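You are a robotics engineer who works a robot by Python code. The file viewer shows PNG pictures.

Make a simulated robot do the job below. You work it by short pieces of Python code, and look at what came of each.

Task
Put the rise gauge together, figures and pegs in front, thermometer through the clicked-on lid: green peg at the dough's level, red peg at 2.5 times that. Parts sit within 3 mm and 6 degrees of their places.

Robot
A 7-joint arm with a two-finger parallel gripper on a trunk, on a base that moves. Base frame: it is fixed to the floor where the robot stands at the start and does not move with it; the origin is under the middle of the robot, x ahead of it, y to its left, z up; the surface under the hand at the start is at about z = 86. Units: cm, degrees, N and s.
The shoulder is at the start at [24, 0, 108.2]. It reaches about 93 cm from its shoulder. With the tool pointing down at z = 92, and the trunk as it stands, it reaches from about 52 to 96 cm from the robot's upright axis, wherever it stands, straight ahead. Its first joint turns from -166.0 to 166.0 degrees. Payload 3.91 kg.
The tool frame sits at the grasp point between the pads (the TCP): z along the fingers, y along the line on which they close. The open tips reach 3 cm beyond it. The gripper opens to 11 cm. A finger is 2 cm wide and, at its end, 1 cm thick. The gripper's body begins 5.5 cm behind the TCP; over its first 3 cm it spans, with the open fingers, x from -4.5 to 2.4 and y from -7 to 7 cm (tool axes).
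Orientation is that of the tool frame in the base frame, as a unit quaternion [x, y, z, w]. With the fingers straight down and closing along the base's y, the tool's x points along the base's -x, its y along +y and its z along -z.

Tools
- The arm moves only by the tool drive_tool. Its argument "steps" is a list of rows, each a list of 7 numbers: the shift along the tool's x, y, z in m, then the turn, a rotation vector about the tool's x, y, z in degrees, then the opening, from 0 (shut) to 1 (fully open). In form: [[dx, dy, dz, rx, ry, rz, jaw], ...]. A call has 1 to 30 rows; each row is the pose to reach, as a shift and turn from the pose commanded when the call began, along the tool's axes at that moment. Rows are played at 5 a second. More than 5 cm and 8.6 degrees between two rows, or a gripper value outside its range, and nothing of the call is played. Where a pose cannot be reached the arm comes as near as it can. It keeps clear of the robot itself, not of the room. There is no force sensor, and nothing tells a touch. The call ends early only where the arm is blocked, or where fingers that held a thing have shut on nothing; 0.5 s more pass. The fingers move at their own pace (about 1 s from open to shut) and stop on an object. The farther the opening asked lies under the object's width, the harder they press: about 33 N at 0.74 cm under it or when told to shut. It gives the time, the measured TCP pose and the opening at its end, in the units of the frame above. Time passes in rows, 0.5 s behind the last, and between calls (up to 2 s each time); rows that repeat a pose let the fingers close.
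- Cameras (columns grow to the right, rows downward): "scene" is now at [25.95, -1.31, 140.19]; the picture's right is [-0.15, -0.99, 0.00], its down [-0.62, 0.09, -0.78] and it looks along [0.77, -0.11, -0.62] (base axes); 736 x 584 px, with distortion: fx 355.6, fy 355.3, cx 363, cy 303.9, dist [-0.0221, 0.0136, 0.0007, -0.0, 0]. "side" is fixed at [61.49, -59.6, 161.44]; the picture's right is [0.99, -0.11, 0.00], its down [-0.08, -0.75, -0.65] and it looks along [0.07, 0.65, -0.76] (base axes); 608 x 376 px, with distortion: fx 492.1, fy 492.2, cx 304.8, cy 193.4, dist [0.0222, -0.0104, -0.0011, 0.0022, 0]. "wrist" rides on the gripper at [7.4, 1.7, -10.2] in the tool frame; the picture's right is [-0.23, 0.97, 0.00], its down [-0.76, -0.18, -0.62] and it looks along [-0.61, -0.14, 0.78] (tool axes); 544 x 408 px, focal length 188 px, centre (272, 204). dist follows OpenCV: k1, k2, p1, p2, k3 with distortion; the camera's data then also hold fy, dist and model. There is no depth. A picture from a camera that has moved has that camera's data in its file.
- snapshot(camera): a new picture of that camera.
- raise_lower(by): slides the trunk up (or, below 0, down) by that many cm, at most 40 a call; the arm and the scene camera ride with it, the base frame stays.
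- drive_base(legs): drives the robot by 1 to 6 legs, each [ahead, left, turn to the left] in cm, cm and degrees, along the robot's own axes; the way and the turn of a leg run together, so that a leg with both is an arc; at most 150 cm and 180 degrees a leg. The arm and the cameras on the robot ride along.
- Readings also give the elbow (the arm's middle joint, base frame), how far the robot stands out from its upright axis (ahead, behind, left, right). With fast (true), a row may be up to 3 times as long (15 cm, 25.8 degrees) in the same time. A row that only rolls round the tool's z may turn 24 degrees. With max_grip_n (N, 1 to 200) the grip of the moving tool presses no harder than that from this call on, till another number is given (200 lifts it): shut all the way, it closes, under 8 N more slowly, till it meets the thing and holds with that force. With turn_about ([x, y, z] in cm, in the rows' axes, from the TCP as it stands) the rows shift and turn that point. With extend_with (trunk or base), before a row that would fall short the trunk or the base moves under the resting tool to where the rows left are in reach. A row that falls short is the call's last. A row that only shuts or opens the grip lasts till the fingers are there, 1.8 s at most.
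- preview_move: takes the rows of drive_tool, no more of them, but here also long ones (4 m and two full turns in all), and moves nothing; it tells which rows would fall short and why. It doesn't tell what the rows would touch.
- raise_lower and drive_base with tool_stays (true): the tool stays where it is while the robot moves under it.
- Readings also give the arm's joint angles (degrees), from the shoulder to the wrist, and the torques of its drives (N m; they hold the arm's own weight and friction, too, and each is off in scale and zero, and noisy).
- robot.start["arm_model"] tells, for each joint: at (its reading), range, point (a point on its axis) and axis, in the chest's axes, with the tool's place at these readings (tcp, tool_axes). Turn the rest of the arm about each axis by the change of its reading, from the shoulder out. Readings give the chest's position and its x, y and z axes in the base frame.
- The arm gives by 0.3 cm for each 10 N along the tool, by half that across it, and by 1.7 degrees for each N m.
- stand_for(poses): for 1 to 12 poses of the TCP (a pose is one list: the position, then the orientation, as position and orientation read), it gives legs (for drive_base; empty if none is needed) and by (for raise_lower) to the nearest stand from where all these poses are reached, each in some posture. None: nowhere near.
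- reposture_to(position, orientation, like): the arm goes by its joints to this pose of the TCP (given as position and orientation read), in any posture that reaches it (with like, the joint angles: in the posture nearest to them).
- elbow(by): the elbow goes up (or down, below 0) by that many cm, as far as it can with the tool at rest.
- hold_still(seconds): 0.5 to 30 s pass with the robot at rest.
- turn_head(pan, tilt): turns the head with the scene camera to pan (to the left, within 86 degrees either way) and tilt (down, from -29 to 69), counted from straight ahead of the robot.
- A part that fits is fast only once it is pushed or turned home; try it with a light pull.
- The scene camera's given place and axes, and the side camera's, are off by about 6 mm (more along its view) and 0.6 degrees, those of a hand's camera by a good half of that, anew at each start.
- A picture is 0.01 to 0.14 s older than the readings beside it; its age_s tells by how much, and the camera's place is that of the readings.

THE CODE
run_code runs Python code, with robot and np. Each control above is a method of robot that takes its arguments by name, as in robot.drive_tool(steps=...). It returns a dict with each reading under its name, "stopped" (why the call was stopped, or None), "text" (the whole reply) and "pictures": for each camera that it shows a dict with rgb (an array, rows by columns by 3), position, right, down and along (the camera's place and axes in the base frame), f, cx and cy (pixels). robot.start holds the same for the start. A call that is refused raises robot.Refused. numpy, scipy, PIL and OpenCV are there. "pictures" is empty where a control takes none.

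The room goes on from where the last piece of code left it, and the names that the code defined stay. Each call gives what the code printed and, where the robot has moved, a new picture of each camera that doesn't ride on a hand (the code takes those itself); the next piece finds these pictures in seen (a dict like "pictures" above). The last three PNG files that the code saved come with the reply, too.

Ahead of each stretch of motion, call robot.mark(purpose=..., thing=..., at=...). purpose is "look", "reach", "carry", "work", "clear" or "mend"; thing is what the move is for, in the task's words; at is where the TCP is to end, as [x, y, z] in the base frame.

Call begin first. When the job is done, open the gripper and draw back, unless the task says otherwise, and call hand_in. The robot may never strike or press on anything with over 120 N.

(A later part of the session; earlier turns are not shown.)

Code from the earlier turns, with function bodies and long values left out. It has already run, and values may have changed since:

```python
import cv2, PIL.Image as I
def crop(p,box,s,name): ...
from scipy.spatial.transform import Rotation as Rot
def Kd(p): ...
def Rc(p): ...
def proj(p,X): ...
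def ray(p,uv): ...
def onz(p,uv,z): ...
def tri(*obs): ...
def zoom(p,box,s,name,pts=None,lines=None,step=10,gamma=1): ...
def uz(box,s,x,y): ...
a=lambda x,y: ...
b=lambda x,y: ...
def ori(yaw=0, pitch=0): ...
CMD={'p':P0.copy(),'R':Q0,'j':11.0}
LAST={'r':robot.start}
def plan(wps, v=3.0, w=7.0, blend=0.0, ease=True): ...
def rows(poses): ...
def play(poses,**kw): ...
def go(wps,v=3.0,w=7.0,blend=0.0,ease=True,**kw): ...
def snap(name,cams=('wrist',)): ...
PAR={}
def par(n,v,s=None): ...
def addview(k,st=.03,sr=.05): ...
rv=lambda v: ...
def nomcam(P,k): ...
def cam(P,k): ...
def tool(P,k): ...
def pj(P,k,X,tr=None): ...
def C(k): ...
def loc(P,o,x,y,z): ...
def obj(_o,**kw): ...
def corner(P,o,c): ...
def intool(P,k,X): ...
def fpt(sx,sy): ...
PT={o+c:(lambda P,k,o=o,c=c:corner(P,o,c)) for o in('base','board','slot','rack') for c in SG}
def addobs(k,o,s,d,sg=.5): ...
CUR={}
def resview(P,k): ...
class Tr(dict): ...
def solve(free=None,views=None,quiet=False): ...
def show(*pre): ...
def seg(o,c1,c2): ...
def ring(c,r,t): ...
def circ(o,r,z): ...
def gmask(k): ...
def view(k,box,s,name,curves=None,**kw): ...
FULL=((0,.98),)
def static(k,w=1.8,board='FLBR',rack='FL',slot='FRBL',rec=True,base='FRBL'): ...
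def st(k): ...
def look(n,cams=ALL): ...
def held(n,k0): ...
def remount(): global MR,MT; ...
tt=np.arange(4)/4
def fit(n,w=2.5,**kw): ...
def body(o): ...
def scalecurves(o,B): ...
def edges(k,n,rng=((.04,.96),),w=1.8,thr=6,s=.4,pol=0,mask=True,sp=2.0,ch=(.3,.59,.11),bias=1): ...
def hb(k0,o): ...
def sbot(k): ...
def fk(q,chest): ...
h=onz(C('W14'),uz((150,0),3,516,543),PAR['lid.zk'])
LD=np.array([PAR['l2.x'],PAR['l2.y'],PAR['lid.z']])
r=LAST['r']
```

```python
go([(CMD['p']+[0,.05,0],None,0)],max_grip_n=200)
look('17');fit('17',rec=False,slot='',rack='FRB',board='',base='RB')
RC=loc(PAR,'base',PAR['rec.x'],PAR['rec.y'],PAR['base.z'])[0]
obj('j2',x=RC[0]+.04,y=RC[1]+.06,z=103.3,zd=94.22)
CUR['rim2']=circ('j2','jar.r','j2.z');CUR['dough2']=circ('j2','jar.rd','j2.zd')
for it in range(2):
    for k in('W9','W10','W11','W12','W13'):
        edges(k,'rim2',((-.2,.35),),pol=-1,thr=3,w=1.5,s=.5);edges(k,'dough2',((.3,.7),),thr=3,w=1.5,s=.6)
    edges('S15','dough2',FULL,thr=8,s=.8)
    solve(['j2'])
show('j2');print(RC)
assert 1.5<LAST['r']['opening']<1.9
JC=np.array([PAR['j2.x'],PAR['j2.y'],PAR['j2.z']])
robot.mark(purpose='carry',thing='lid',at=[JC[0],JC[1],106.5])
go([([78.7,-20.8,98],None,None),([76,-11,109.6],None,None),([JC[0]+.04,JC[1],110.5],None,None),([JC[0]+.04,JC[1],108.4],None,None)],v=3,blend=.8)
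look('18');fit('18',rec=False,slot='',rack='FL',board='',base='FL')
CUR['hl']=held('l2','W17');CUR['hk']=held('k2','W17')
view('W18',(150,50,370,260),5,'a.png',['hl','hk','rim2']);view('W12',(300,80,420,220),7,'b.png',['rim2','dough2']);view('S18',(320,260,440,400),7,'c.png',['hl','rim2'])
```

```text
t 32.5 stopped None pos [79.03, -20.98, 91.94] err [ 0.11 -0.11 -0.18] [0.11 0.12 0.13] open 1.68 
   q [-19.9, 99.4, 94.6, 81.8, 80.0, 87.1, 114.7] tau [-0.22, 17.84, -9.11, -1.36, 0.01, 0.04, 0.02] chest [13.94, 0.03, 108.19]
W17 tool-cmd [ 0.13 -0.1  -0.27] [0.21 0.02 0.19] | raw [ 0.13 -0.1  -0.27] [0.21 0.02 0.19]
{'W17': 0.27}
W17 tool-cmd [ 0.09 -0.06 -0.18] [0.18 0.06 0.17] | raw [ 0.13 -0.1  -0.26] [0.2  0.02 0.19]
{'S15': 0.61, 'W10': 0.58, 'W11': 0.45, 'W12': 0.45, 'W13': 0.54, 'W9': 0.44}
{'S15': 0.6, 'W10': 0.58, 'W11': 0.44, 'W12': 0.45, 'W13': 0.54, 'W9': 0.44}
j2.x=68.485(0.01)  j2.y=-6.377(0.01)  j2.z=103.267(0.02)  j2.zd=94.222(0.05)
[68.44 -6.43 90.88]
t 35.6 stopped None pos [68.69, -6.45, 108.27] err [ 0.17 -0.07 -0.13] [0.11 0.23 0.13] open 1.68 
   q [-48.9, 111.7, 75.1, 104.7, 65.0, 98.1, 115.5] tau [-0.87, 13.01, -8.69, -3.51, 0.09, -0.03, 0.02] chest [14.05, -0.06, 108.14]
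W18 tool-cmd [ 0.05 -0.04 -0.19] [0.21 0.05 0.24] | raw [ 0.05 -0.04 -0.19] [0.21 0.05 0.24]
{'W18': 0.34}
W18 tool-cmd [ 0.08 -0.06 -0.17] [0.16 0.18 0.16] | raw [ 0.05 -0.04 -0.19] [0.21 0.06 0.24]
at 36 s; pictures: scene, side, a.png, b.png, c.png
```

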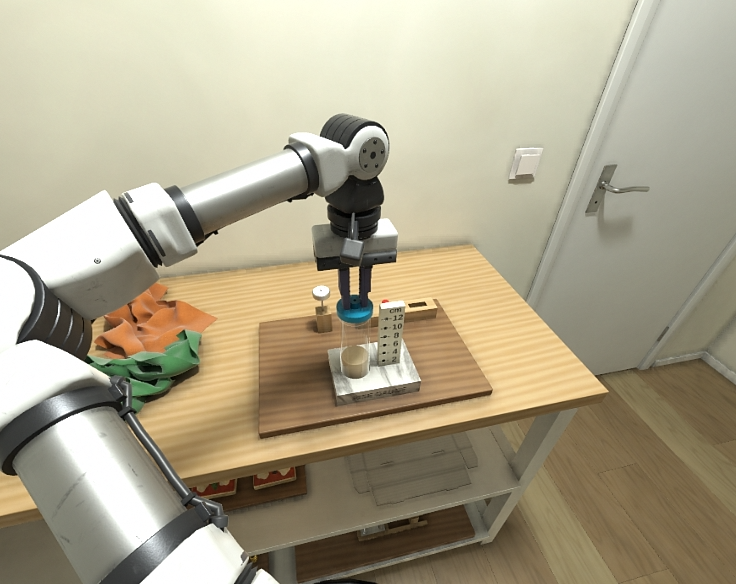

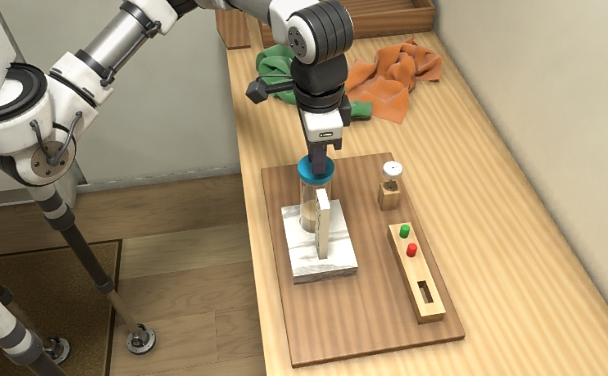

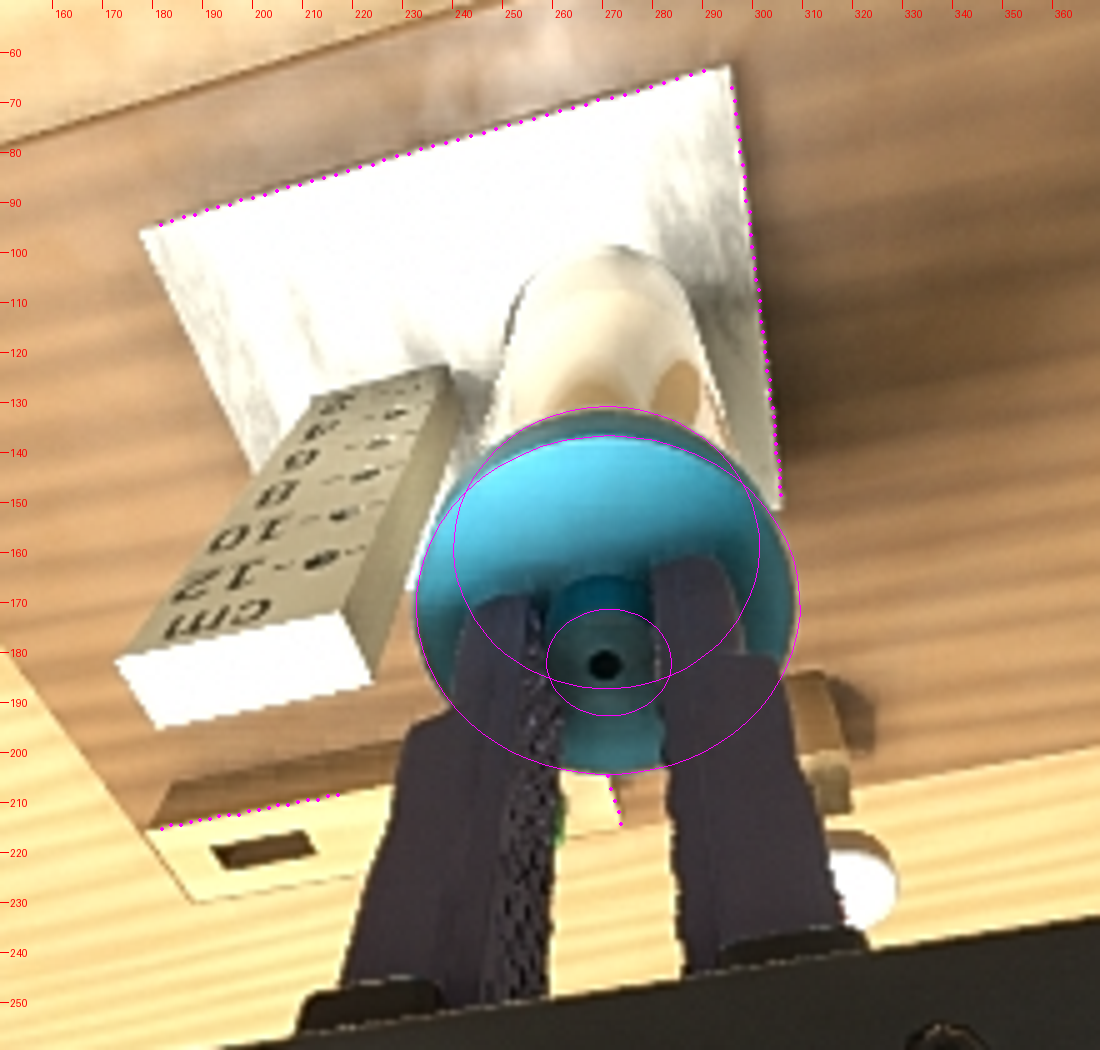

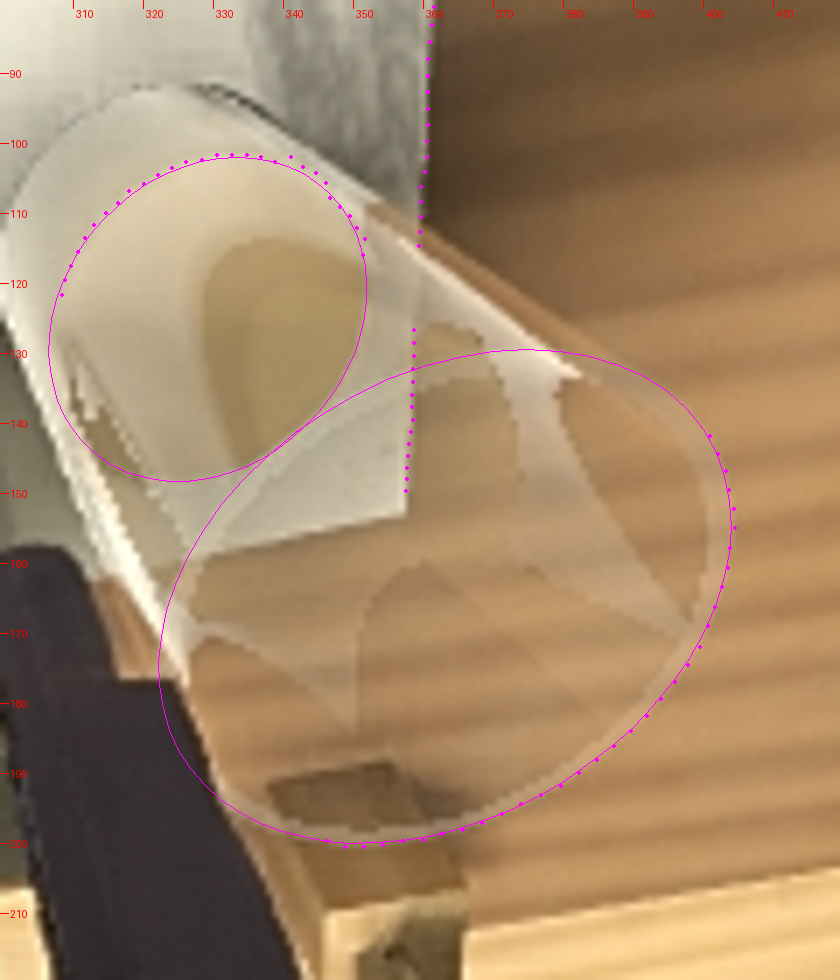

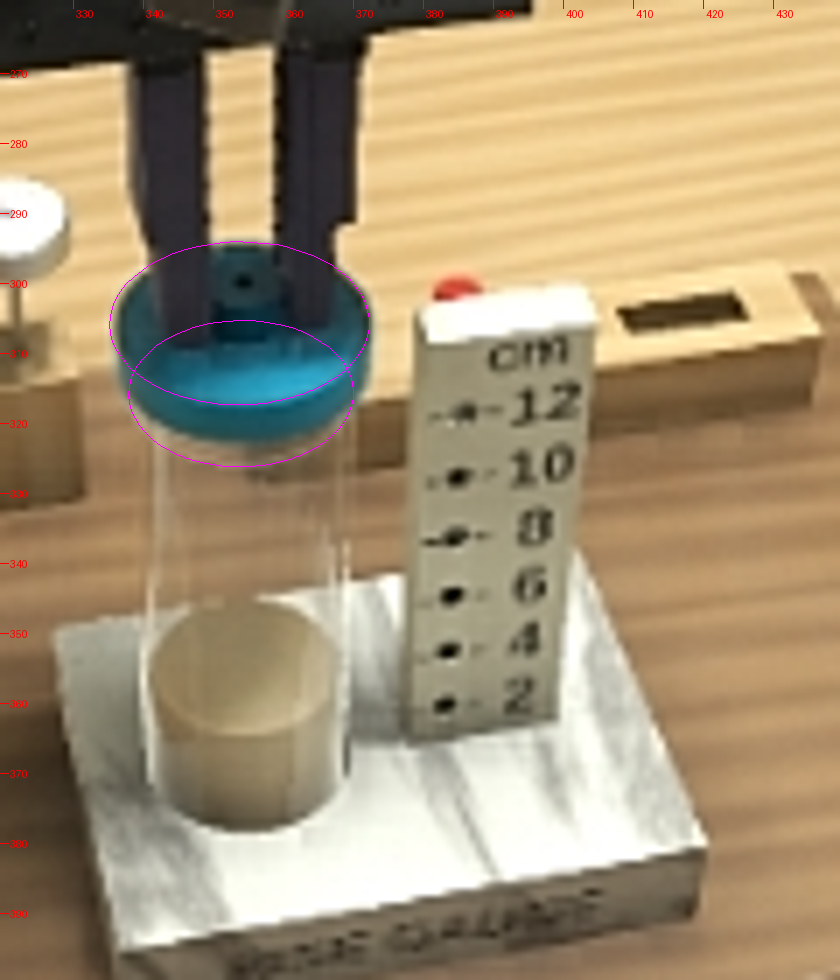

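```python
def lidoff(k,uv):
    kc=CUR['hk'](PAR,k,tt).mean(0);h=onz(C(k),uv,kc[2]);R=tool(PAR,k)[1]@tool(PAR,'W17')[1].T
    b=h+R@np.array([0,0,-2.2]);print('lid bottom - rim',b-JC,'tilt',Rot.from_matrix(R).as_rotvec(degrees=True));return b-JC
HUV=uz((150,50),5,604.5,665)
e=lidoff('W18',HUV)
p=CMD['p']-[e[0],e[1]*.8,0]
go([(p-[0,0,.45],None,None),(p-[0,0,1.4],None,None)],v=.5)
look('19');fit('19',rec=False,slot='',rack='FL',board='',base='FL');e=lidoff('W19',HUV)
view('W19',(150,50,370,260),5,'a.png',['hl','hk']);view('S19',(320,260,440,400),7,'c.png')
```

```text
lid bottom - rim [ 0.07 -0.06  0.92] tilt [-0.01  0.1  -0.  ]
t 36.8 stopped None pos [68.47, -6.4, 106.86] err [ 0.01 -0.07 -0.14] [0.23 0.01 0.13] open 1.68 
   q [-49.4, 110.7, 76.0, 106.2, 66.1, 97.0, 115.0] tau [-0.68, 13.1, -8.61, -2.65, 0.05, 0.05, 0.02] chest [14.05, -0.06, 108.14]
W19 tool-cmd [-0.05  0.07 -0.13] [ 0.17 -0.08  0.09] | raw [-0.05  0.07 -0.13] [ 0.17 -0.08  0.09]
{'W19': 0.36}
W19 tool-cmd [-0.04 -0.02 -0.15] [ 0.18 -0.01  0.14] | raw [-0.05  0.06 -0.13] [ 0.17 -0.07  0.09]
lid bottom - rim [-0.11  0.04 -0.45] tilt [ 0.01 -0.09 -0.03]
at 37 s; pictures: scene, side, a.png, c.png
```

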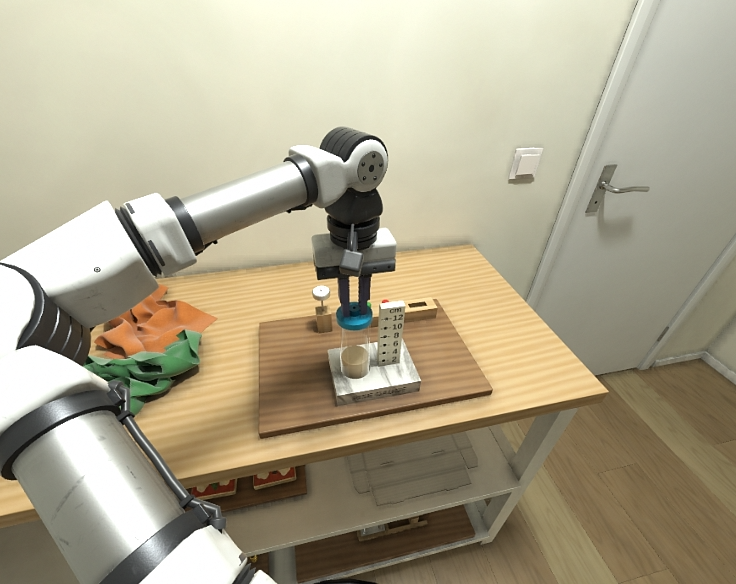

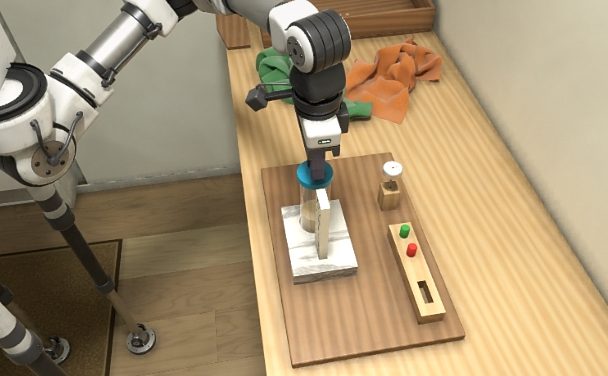

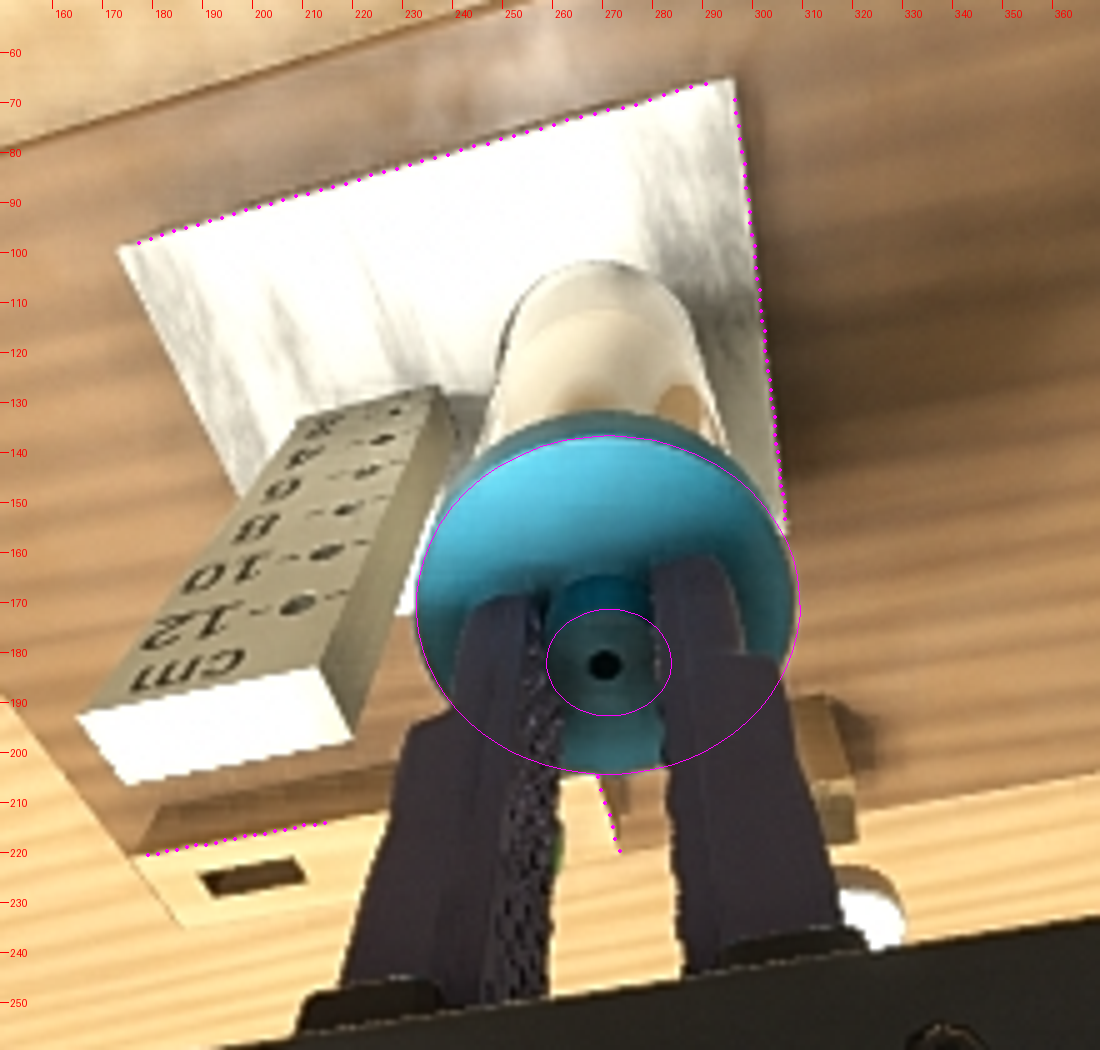

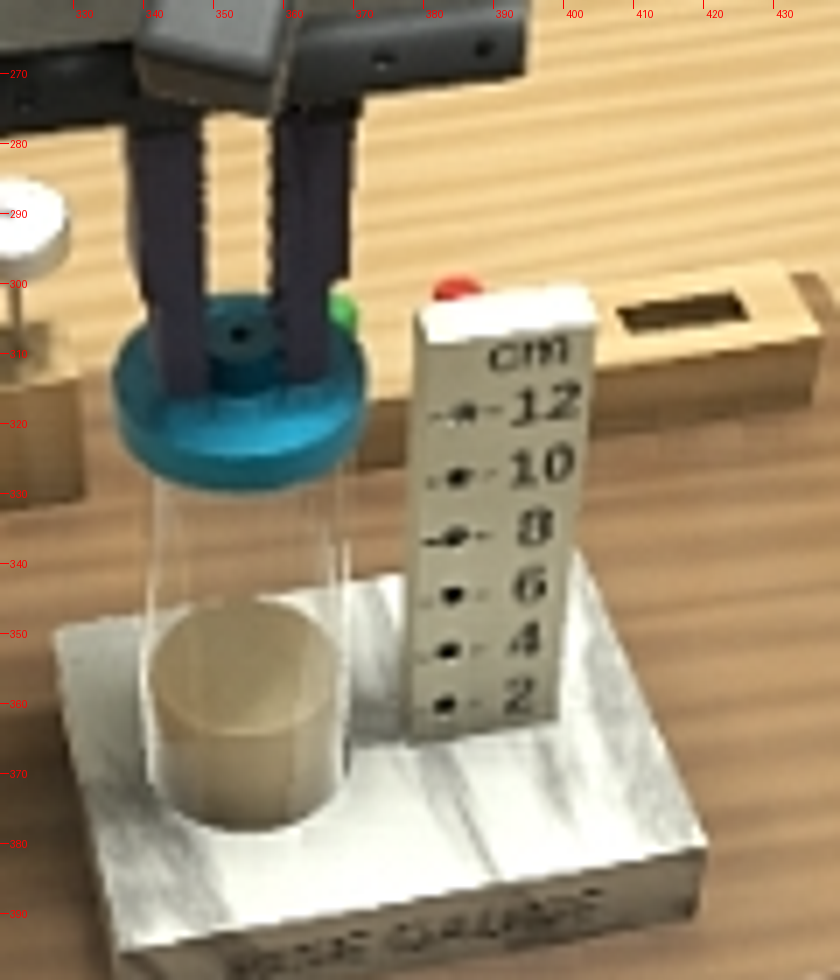

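```python
p=CMD['p']+[.08,-.02,0];R=CMD['R']
robot.mark(purpose='work',thing='lid',at=[p[0],p[1],106.4])
play([(p-[-.04*d,0,d],R,0) for d in(.2,.45,.7,.95,1.2,1.4)])
look('20');fit('20',rec=False,slot='',rack='FL',board='',base='FL');e=lidoff('W20',HUV)
view('W20',(150,50,370,260),5,'a.png',['hl','hk']);view('S20',(320,260,440,400),7,'c.png')
```

```text
t 38.2 stopped None pos [68.52, -6.39, 106.48] err [-0.07 -0.04  0.88] [ 0.01 -0.23  0.13] open 1.68 
   q [-49.4, 110.3, 76.4, 106.5, 66.7, 96.5, 115.0] tau [-0.52, 8.47, -0.7, -0.21, 0.11, 0.25, 0.0] chest [13.86, -0.13, 108.16]
W20 tool-cmd [-0.05 -0.04  0.86] [ 0.02 -0.24  0.22] | raw [-0.05 -0.04  0.86] [ 0.02 -0.24  0.22]
{'W20': 0.39}
W20 tool-cmd [-0.1  -0.02  0.87] [ 0.02 -0.21  0.18] | raw [-0.05 -0.04  0.86] [ 0.02 -0.24  0.22]
lid bottom - rim [-0.02  0.01 -0.83] tilt [-0.15 -0.29  0.02]
at 38 s; pictures: scene, side, a.png, c.png
```

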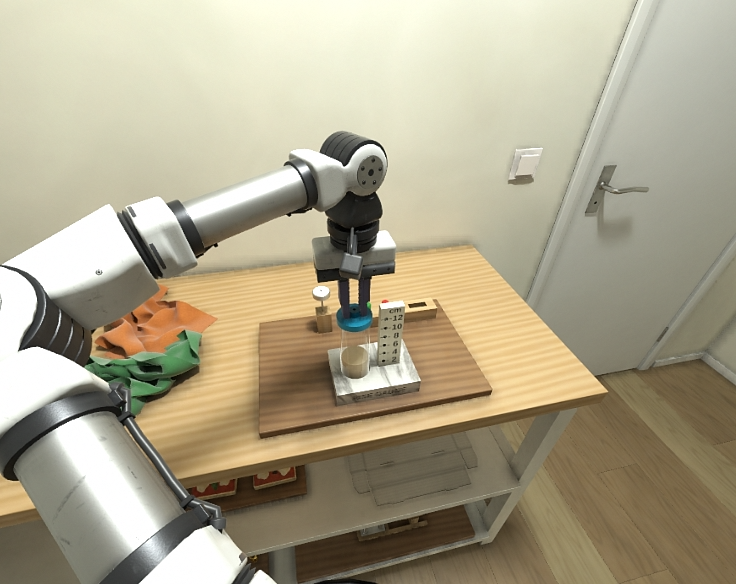

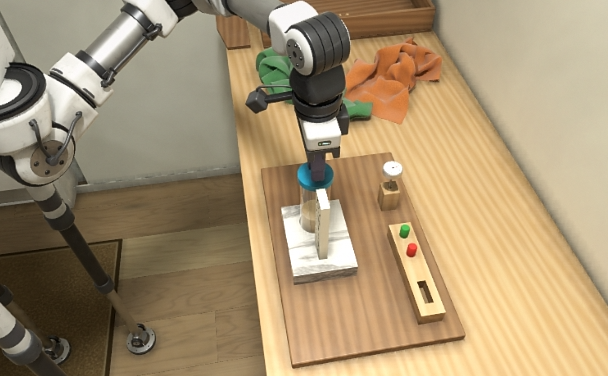

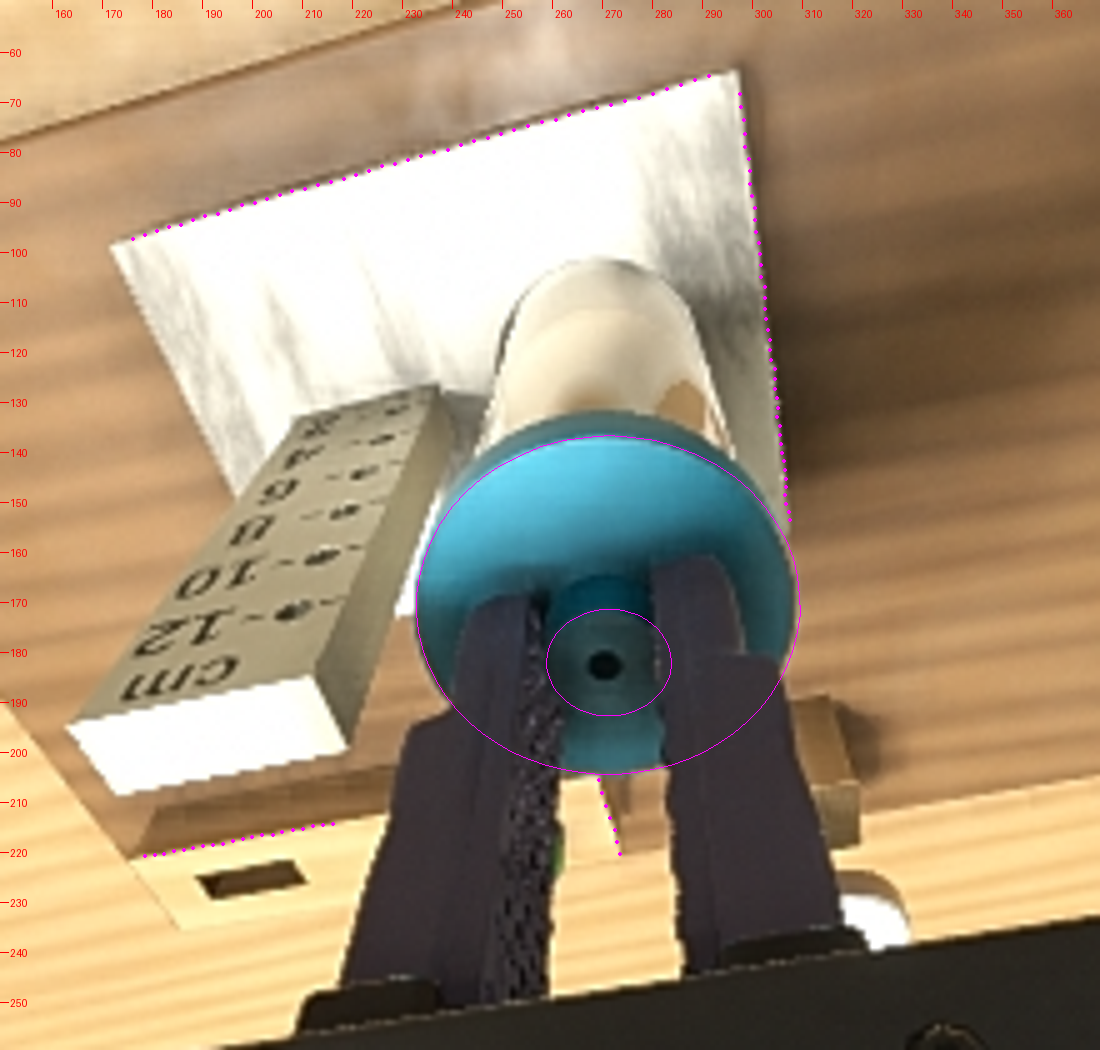

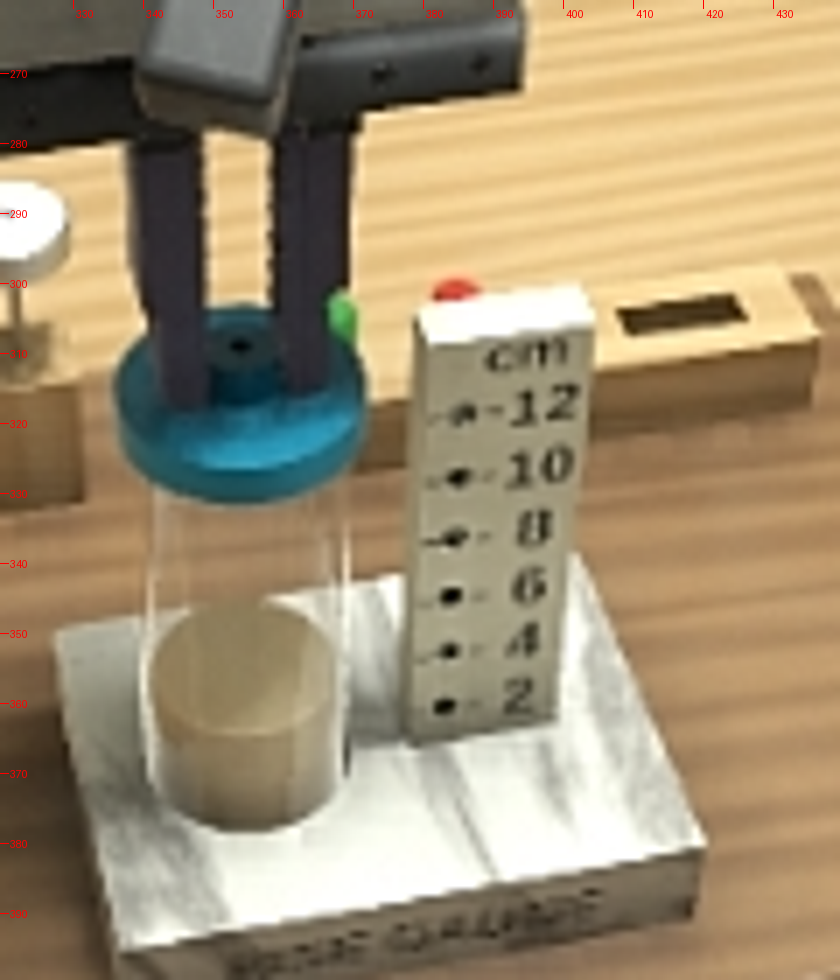

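```python
p=CMD['p'].copy();R=CMD['R']
play([(p+[-.05*min(d,1),0,d],R,0) for d in(.5,.95,1.25,1.5)],max_grip_n=8)
look('21');fit('21',rec=False,slot='',rack='FL',board='',base='FL');e=lidoff('W21',HUV)
def pair(ks,box,s,name,**kw):
    ims=[]
    for k in ks: view(k,box,s,'tmp.png',**kw);ims.append(np.array(I.open('tmp.png')))
    import os;os.remove('tmp.png');I.fromarray(np.hstack(ims)).save(name)
pair(['W20','W21'],(225,85,320,215),7,'a.png',curves=['dough2']);pair(['S19','S21'],(325,290,410,390),8,'b.png',curves=['dough2']);pair(['D20','D21'],(285,150,345,245),10,'c.png',curves=['dough2'])
```

```text
t 39.4 stopped None pos [68.53, -6.26, 106.88] err [-0.01  0.09 -0.22] [-0.    0.11  0.24] open 1.71 
   q [-49.5, 110.5, 75.8, 106.0, 66.1, 97.1, 115.2] tau [-0.2, 14.3, -9.65, -3.95, 0.06, 0.21, -0.04] chest [14.08, -0.05, 108.18]
W21 tool-cmd [-0.04  0.03 -0.19] [-0.18  0.01  0.28] | raw [-0.04  0.03 -0.19] [-0.18  0.01  0.28]
{'W21': 0.38}
W21 tool-cmd [-0.01  0.08 -0.2 ] [-0.07  0.05  0.2 ] | raw [-0.04  0.03 -0.19] [-0.17  0.02  0.28]
lid bottom - rim [ 0.    0.09 -0.4 ] tilt [-0.25 -0.03  0.04]
at 39 s; pictures: scene, side, a.png, b.png, c.png
```

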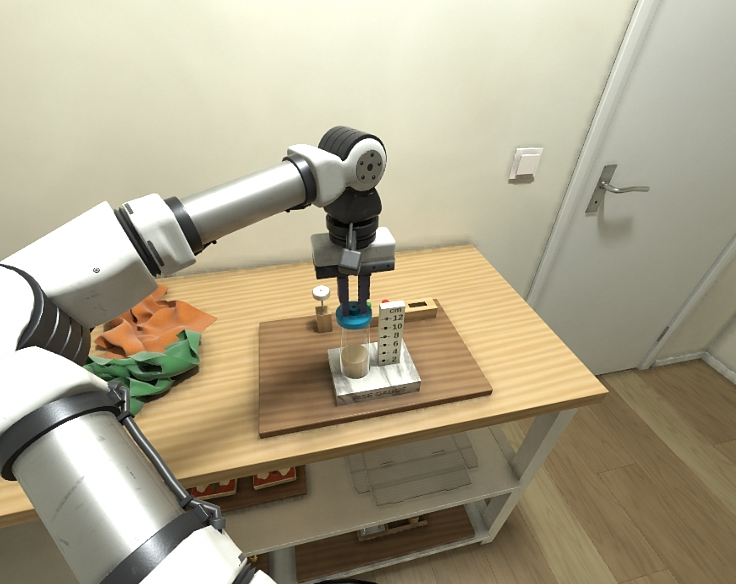

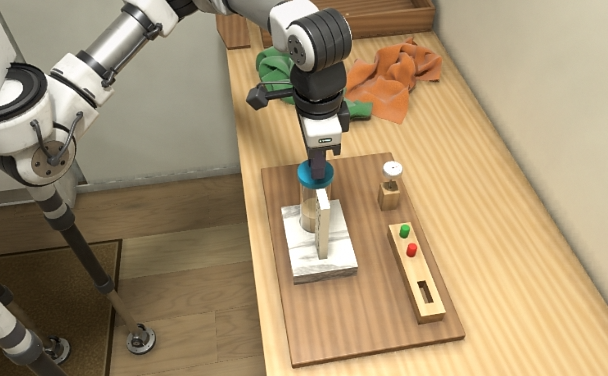

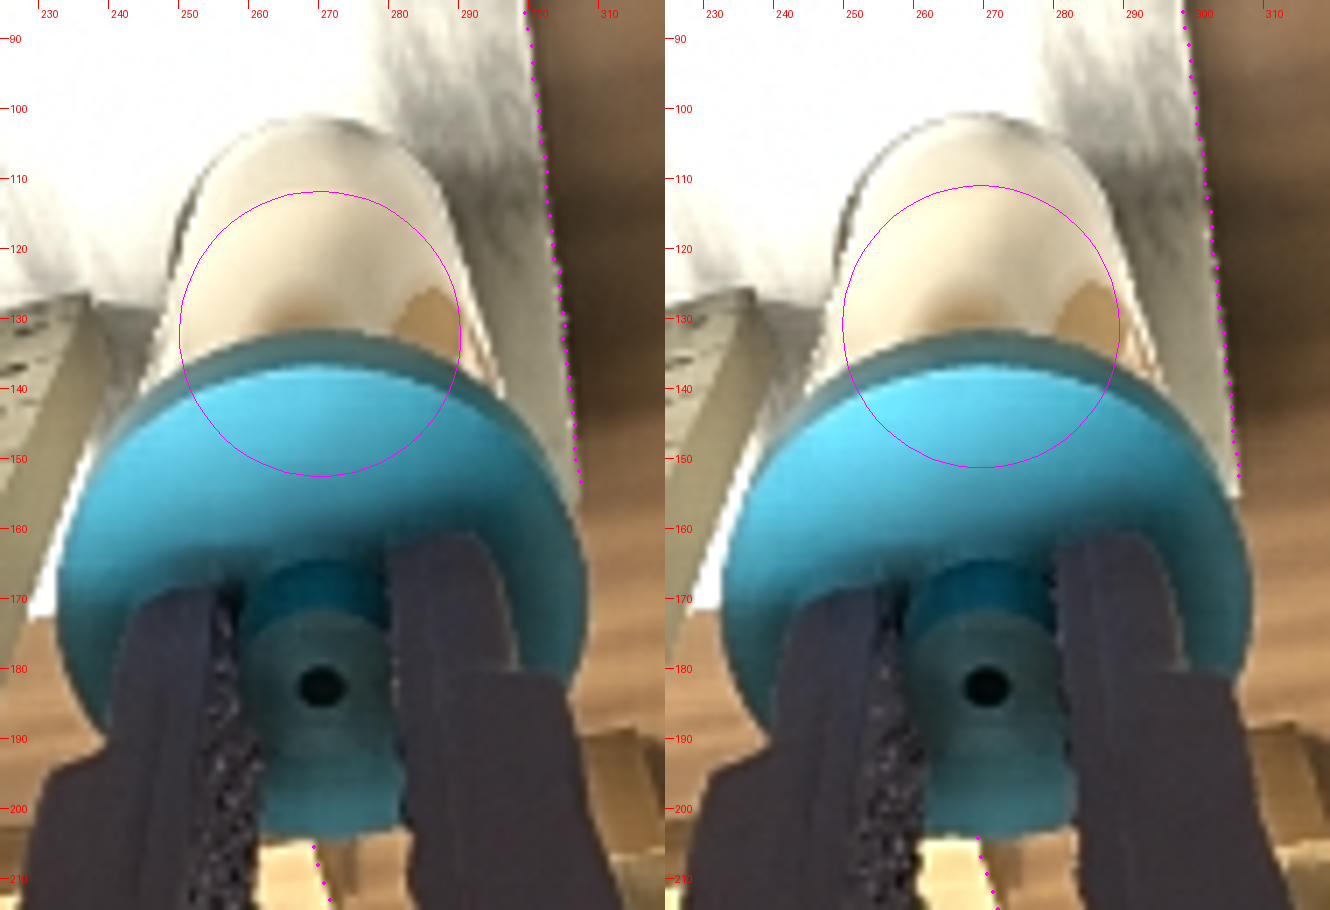

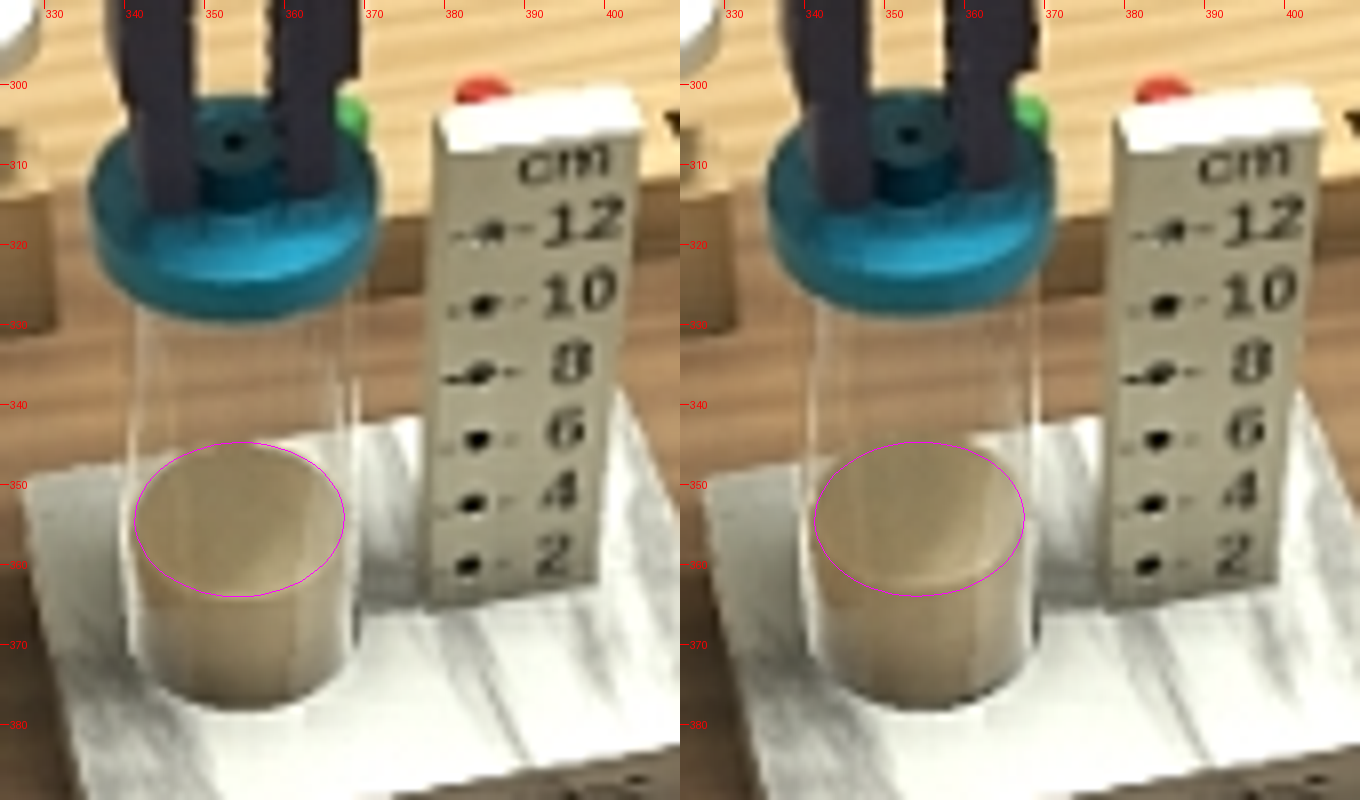

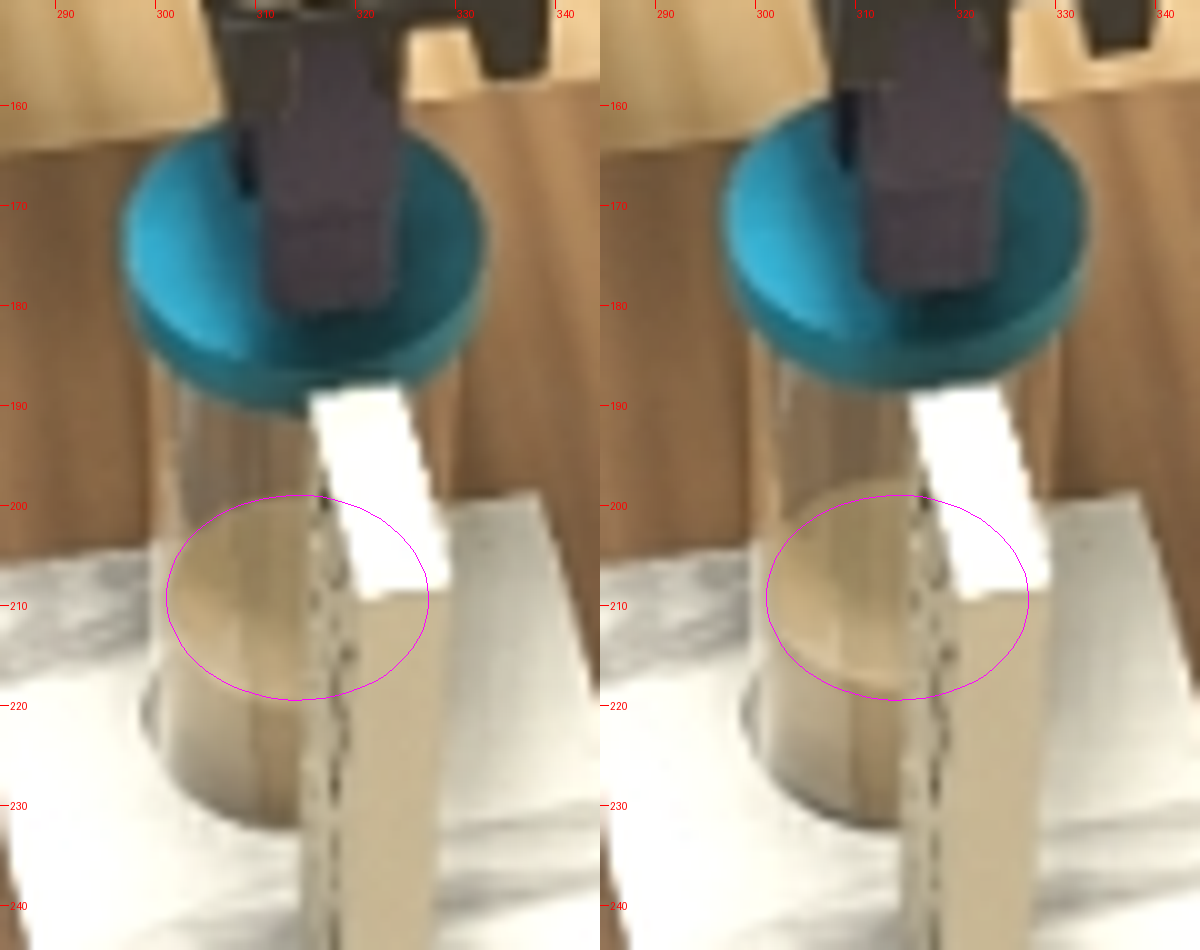

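```python
p=CMD['p']+[0,-.08,0];R=CMD['R']
play([(p+[0,0,-d],R,0) for d in(.3,.55)])
robot.mark(purpose='clear',thing='lid',at=[p[0],p[1],109.5])
play([(CMD['p'].copy(),R,3.0)])
TH=np.array([PAR['th.x'],PAR['th.y'],PAR['th.z']]);print(TH)
robot.mark(purpose='reach',thing='thermometer',at=[TH[0],TH[1],99.4])
go([([p[0],p[1],110.3],None,3.2),([80.5,-2.2,108],None,4.8),([TH[0]-.05,TH[1],102.6],None,4.8)],v=2.8,blend=.6)
look('22');fit('22',rec=False,slot='',rack='FLB',board='B',base='B')
edges('W22','th',FULL,pol=-1,thr=6);solve(['th','W22_']);show('th');st('W22')
par('th.h',1.2,.3);CUR['thb']=lambda P,k,t:ring([P['th.x'],P['th.y'],P['th.z']-P['th.h']],P['th.r'],t)
view('W22',(60,0,400,260),4,'a.png',['th','thb']);view('W7',(400,50,530,120),9,'b.png',['th','thb'])
```

```text
t 40.1 stopped None pos [68.66, -6.38, 106.46] err [ 0.12  0.05 -0.09] [-0.23 -0.01  0.13] open 1.71 
   q [-49.3, 110.3, 76.2, 106.4, 66.6, 96.6, 114.9] tau [-0.52, 13.4, -8.82, -3.03, 0.11, 0.05, 0.02] chest [14.06, -0.05, 108.19]
t 41.1 stopped None pos [68.49, -6.54, 106.35] err [-0.05 -0.11 -0.2 ] [-0.23 -0.01  0.13] open 3.0 
   q [-49.3, 110.2, 76.3, 106.4, 66.6, 96.6, 114.9] tau [-0.69, 13.47, -8.75, -2.72, 0.08, 0.04, 0.05] chest [14.07, -0.05, 108.19]
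[83.04 -1.5  98.08]
t 43.6 stopped None pos [83.01, -1.58, 102.35] err [ 0.02 -0.08 -0.25] [0.11 0.12 0.01] open 4.81 
   q [-38.1, 104.7, 86.1, 76.7, 76.4, 97.2, 136.0] tau [-0.77, 18.34, -9.36, -1.6, -0.07, -0.05, -0.02] chest [14.09, 0.01, 108.17]
W22 tool-cmd [ 0.08 -0.09 -0.16] [-0.05  0.18  0.07] | raw [ 0.08 -0.09 -0.16] [-0.05  0.18  0.07]
{'W22': 0.24}
W22 tool-cmd [ 0.   -0.04 -0.23] [0.08 0.18 0.04] | raw [ 0.08 -0.09 -0.17] [-0.04  0.17  0.07]
{'D0': 0.53, 'S0': 0.54, 'W0': 0.51, 'W1': 0.41, 'W2': 0.71, 'W22': 0.42, 'W7': 0.79}
th.x=83.045(0.01)  th.y=-1.522(0.01)  th.r=1.695(0.00)  th.z=98.086(0.01)
W22 tool-cmd [ 0.   -0.02 -0.25] [0.04 0.18 0.05] | raw [ 0.08 -0.09 -0.17] [-0.04  0.17  0.07]
at 44 s; pictures: scene, side, a.png, b.png
```

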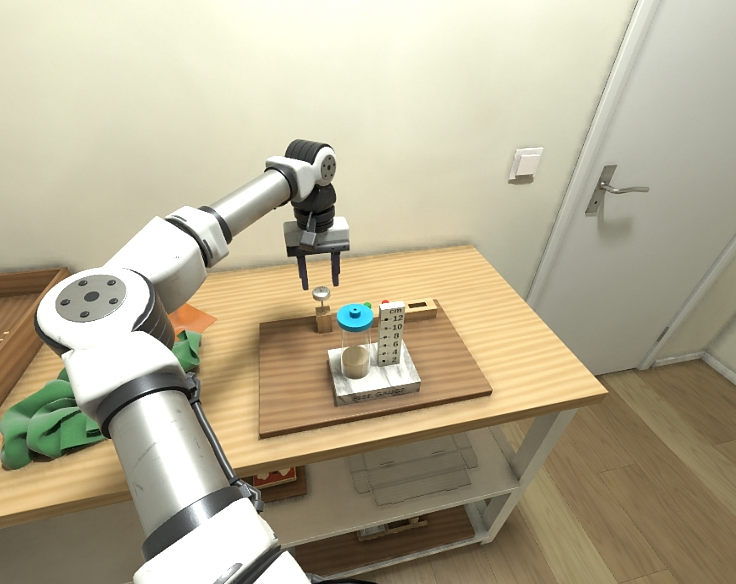

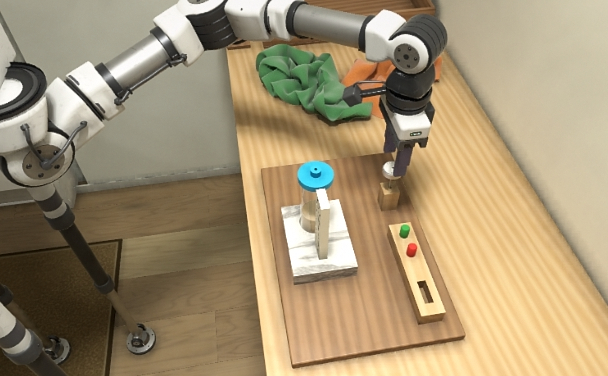

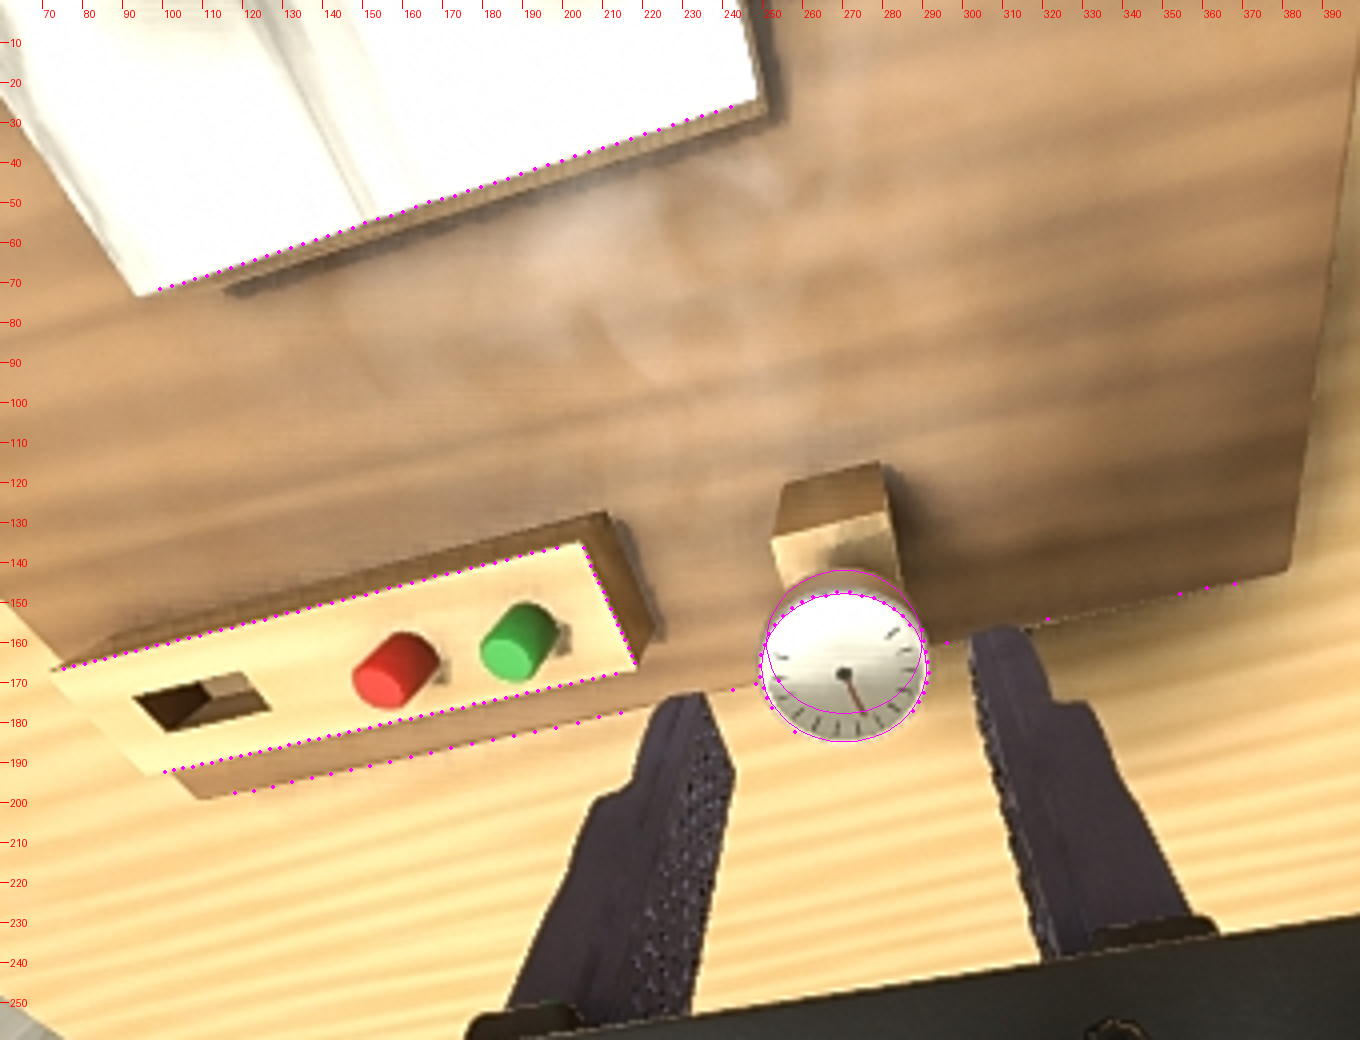

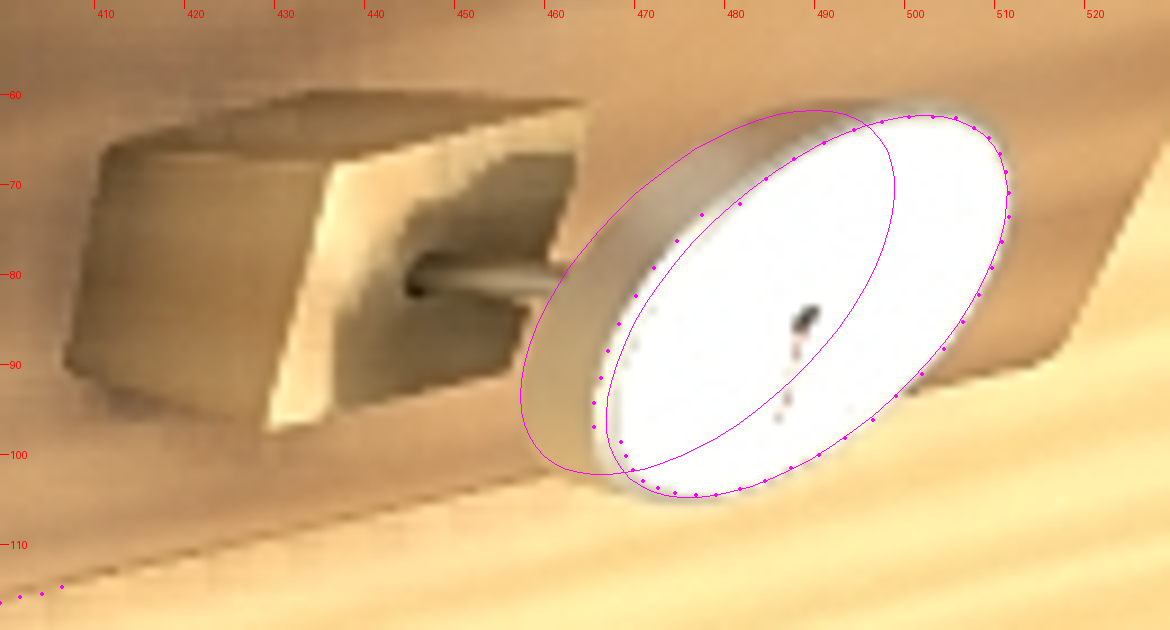

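```python
TH=np.array([PAR['th.x'],PAR['th.y'],PAR['th.z']])
go([([TH[0]-.05,TH[1]+.02,99.5],None,4.4)],v=1.6)
go([(None,None,0)],max_grip_n=20)
look('23');fit('23',rec=False,slot='',rack='FLB',board='B',base='B')
assert 3.2<LAST['r']['opening']<3.8
robot.mark(purpose='carry',thing='thermometer',at=[JC[0],JC[1],107.0])
p=CMD['p'].copy()
go([(p+[0,0,7],None,None),([81.5,-2,113],None,None),([75,-4.2,118.3],None,None),([JC[0],JC[1],118.6],None,None),([JC[0],JC[1],117.0],None,None)],v=2.6,blend=.5)
look('24');fit('24',rec=False,slot='',rack='FL',board='',base='FL')
CUR['probe']=lambda P,k,t:np.c_[P['th.x']+0*t,P['th.y']+0*t,96.9-8.5*t]
CUR['hth']=held('th','W23');CUR['hpr']=held('probe','W23')
view('W24',(170,50,340,220),6,'a.png',['hth','hpr']);view('S24',(320,250,410,340),11,'b.png',['hth']);view('D24',(285,100,350,195),11,'c.png',['hth'])
```

```text
t 44.7 stopped None pos [82.82, -1.43, 99.31] err [-0.17  0.07 -0.19] [0.11 0.12 0.01] open 4.51 
   q [-38.7, 102.5, 87.7, 78.6, 78.1, 94.8, 135.3] tau [-0.65, 17.55, -9.22, -0.97, 0.06, -0.04, -0.01] chest [14.09, 0.01, 108.17]
t 45.9 stopped None pos [82.82, -1.45, 99.32] err [-0.17  0.05 -0.18] [0.11 0.12 0.01] open 3.48 
   q [-38.7, 102.5, 87.6, 78.7, 78.1, 94.8, 135.3] tau [-0.49, 17.74, -8.92, -1.59, 0.08, 0.08, 0.0] chest [14.09, 0.01, 108.17]
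W23 tool-cmd [ 0.01 -0.06 -0.13] [-0.04  0.04  0.03] | raw [ 0.01 -0.06 -0.13] [-0.04  0.04  0.03]
{'W23': 0.25}
W23 tool-cmd [-0.03  0.   -0.13] [0.04 0.04 0.02] | raw [ 0.01 -0.06 -0.13] [-0.03  0.04  0.03]
t 49.2 stopped None pos [68.43, -6.26, 116.95] err [-0.05  0.12 -0.05] [0.11 0.12 0.13] open 3.48 
   q [-47.7, 117.9, 69.4, 95.7, 58.9, 105.4, 118.5] tau [-0.77, 12.49, -7.94, -3.49, 0.12, -0.11, 0.04] chest [14.09, 0.01, 108.16]
W24 tool-cmd [-0.12 -0.08 -0.01] [-0.01  0.14  0.06] | raw [-0.12 -0.08 -0.01] [-0.01  0.14  0.06]
{'W24': 0.35}
W24 tool-cmd [-0.09  0.03 -0.03] [0.06 0.14 0.09] | raw [-0.12 -0.08 -0.01] [-0.01  0.14  0.06]
at 49 s; pictures: scene, side, a.png, b.png, c.png
```

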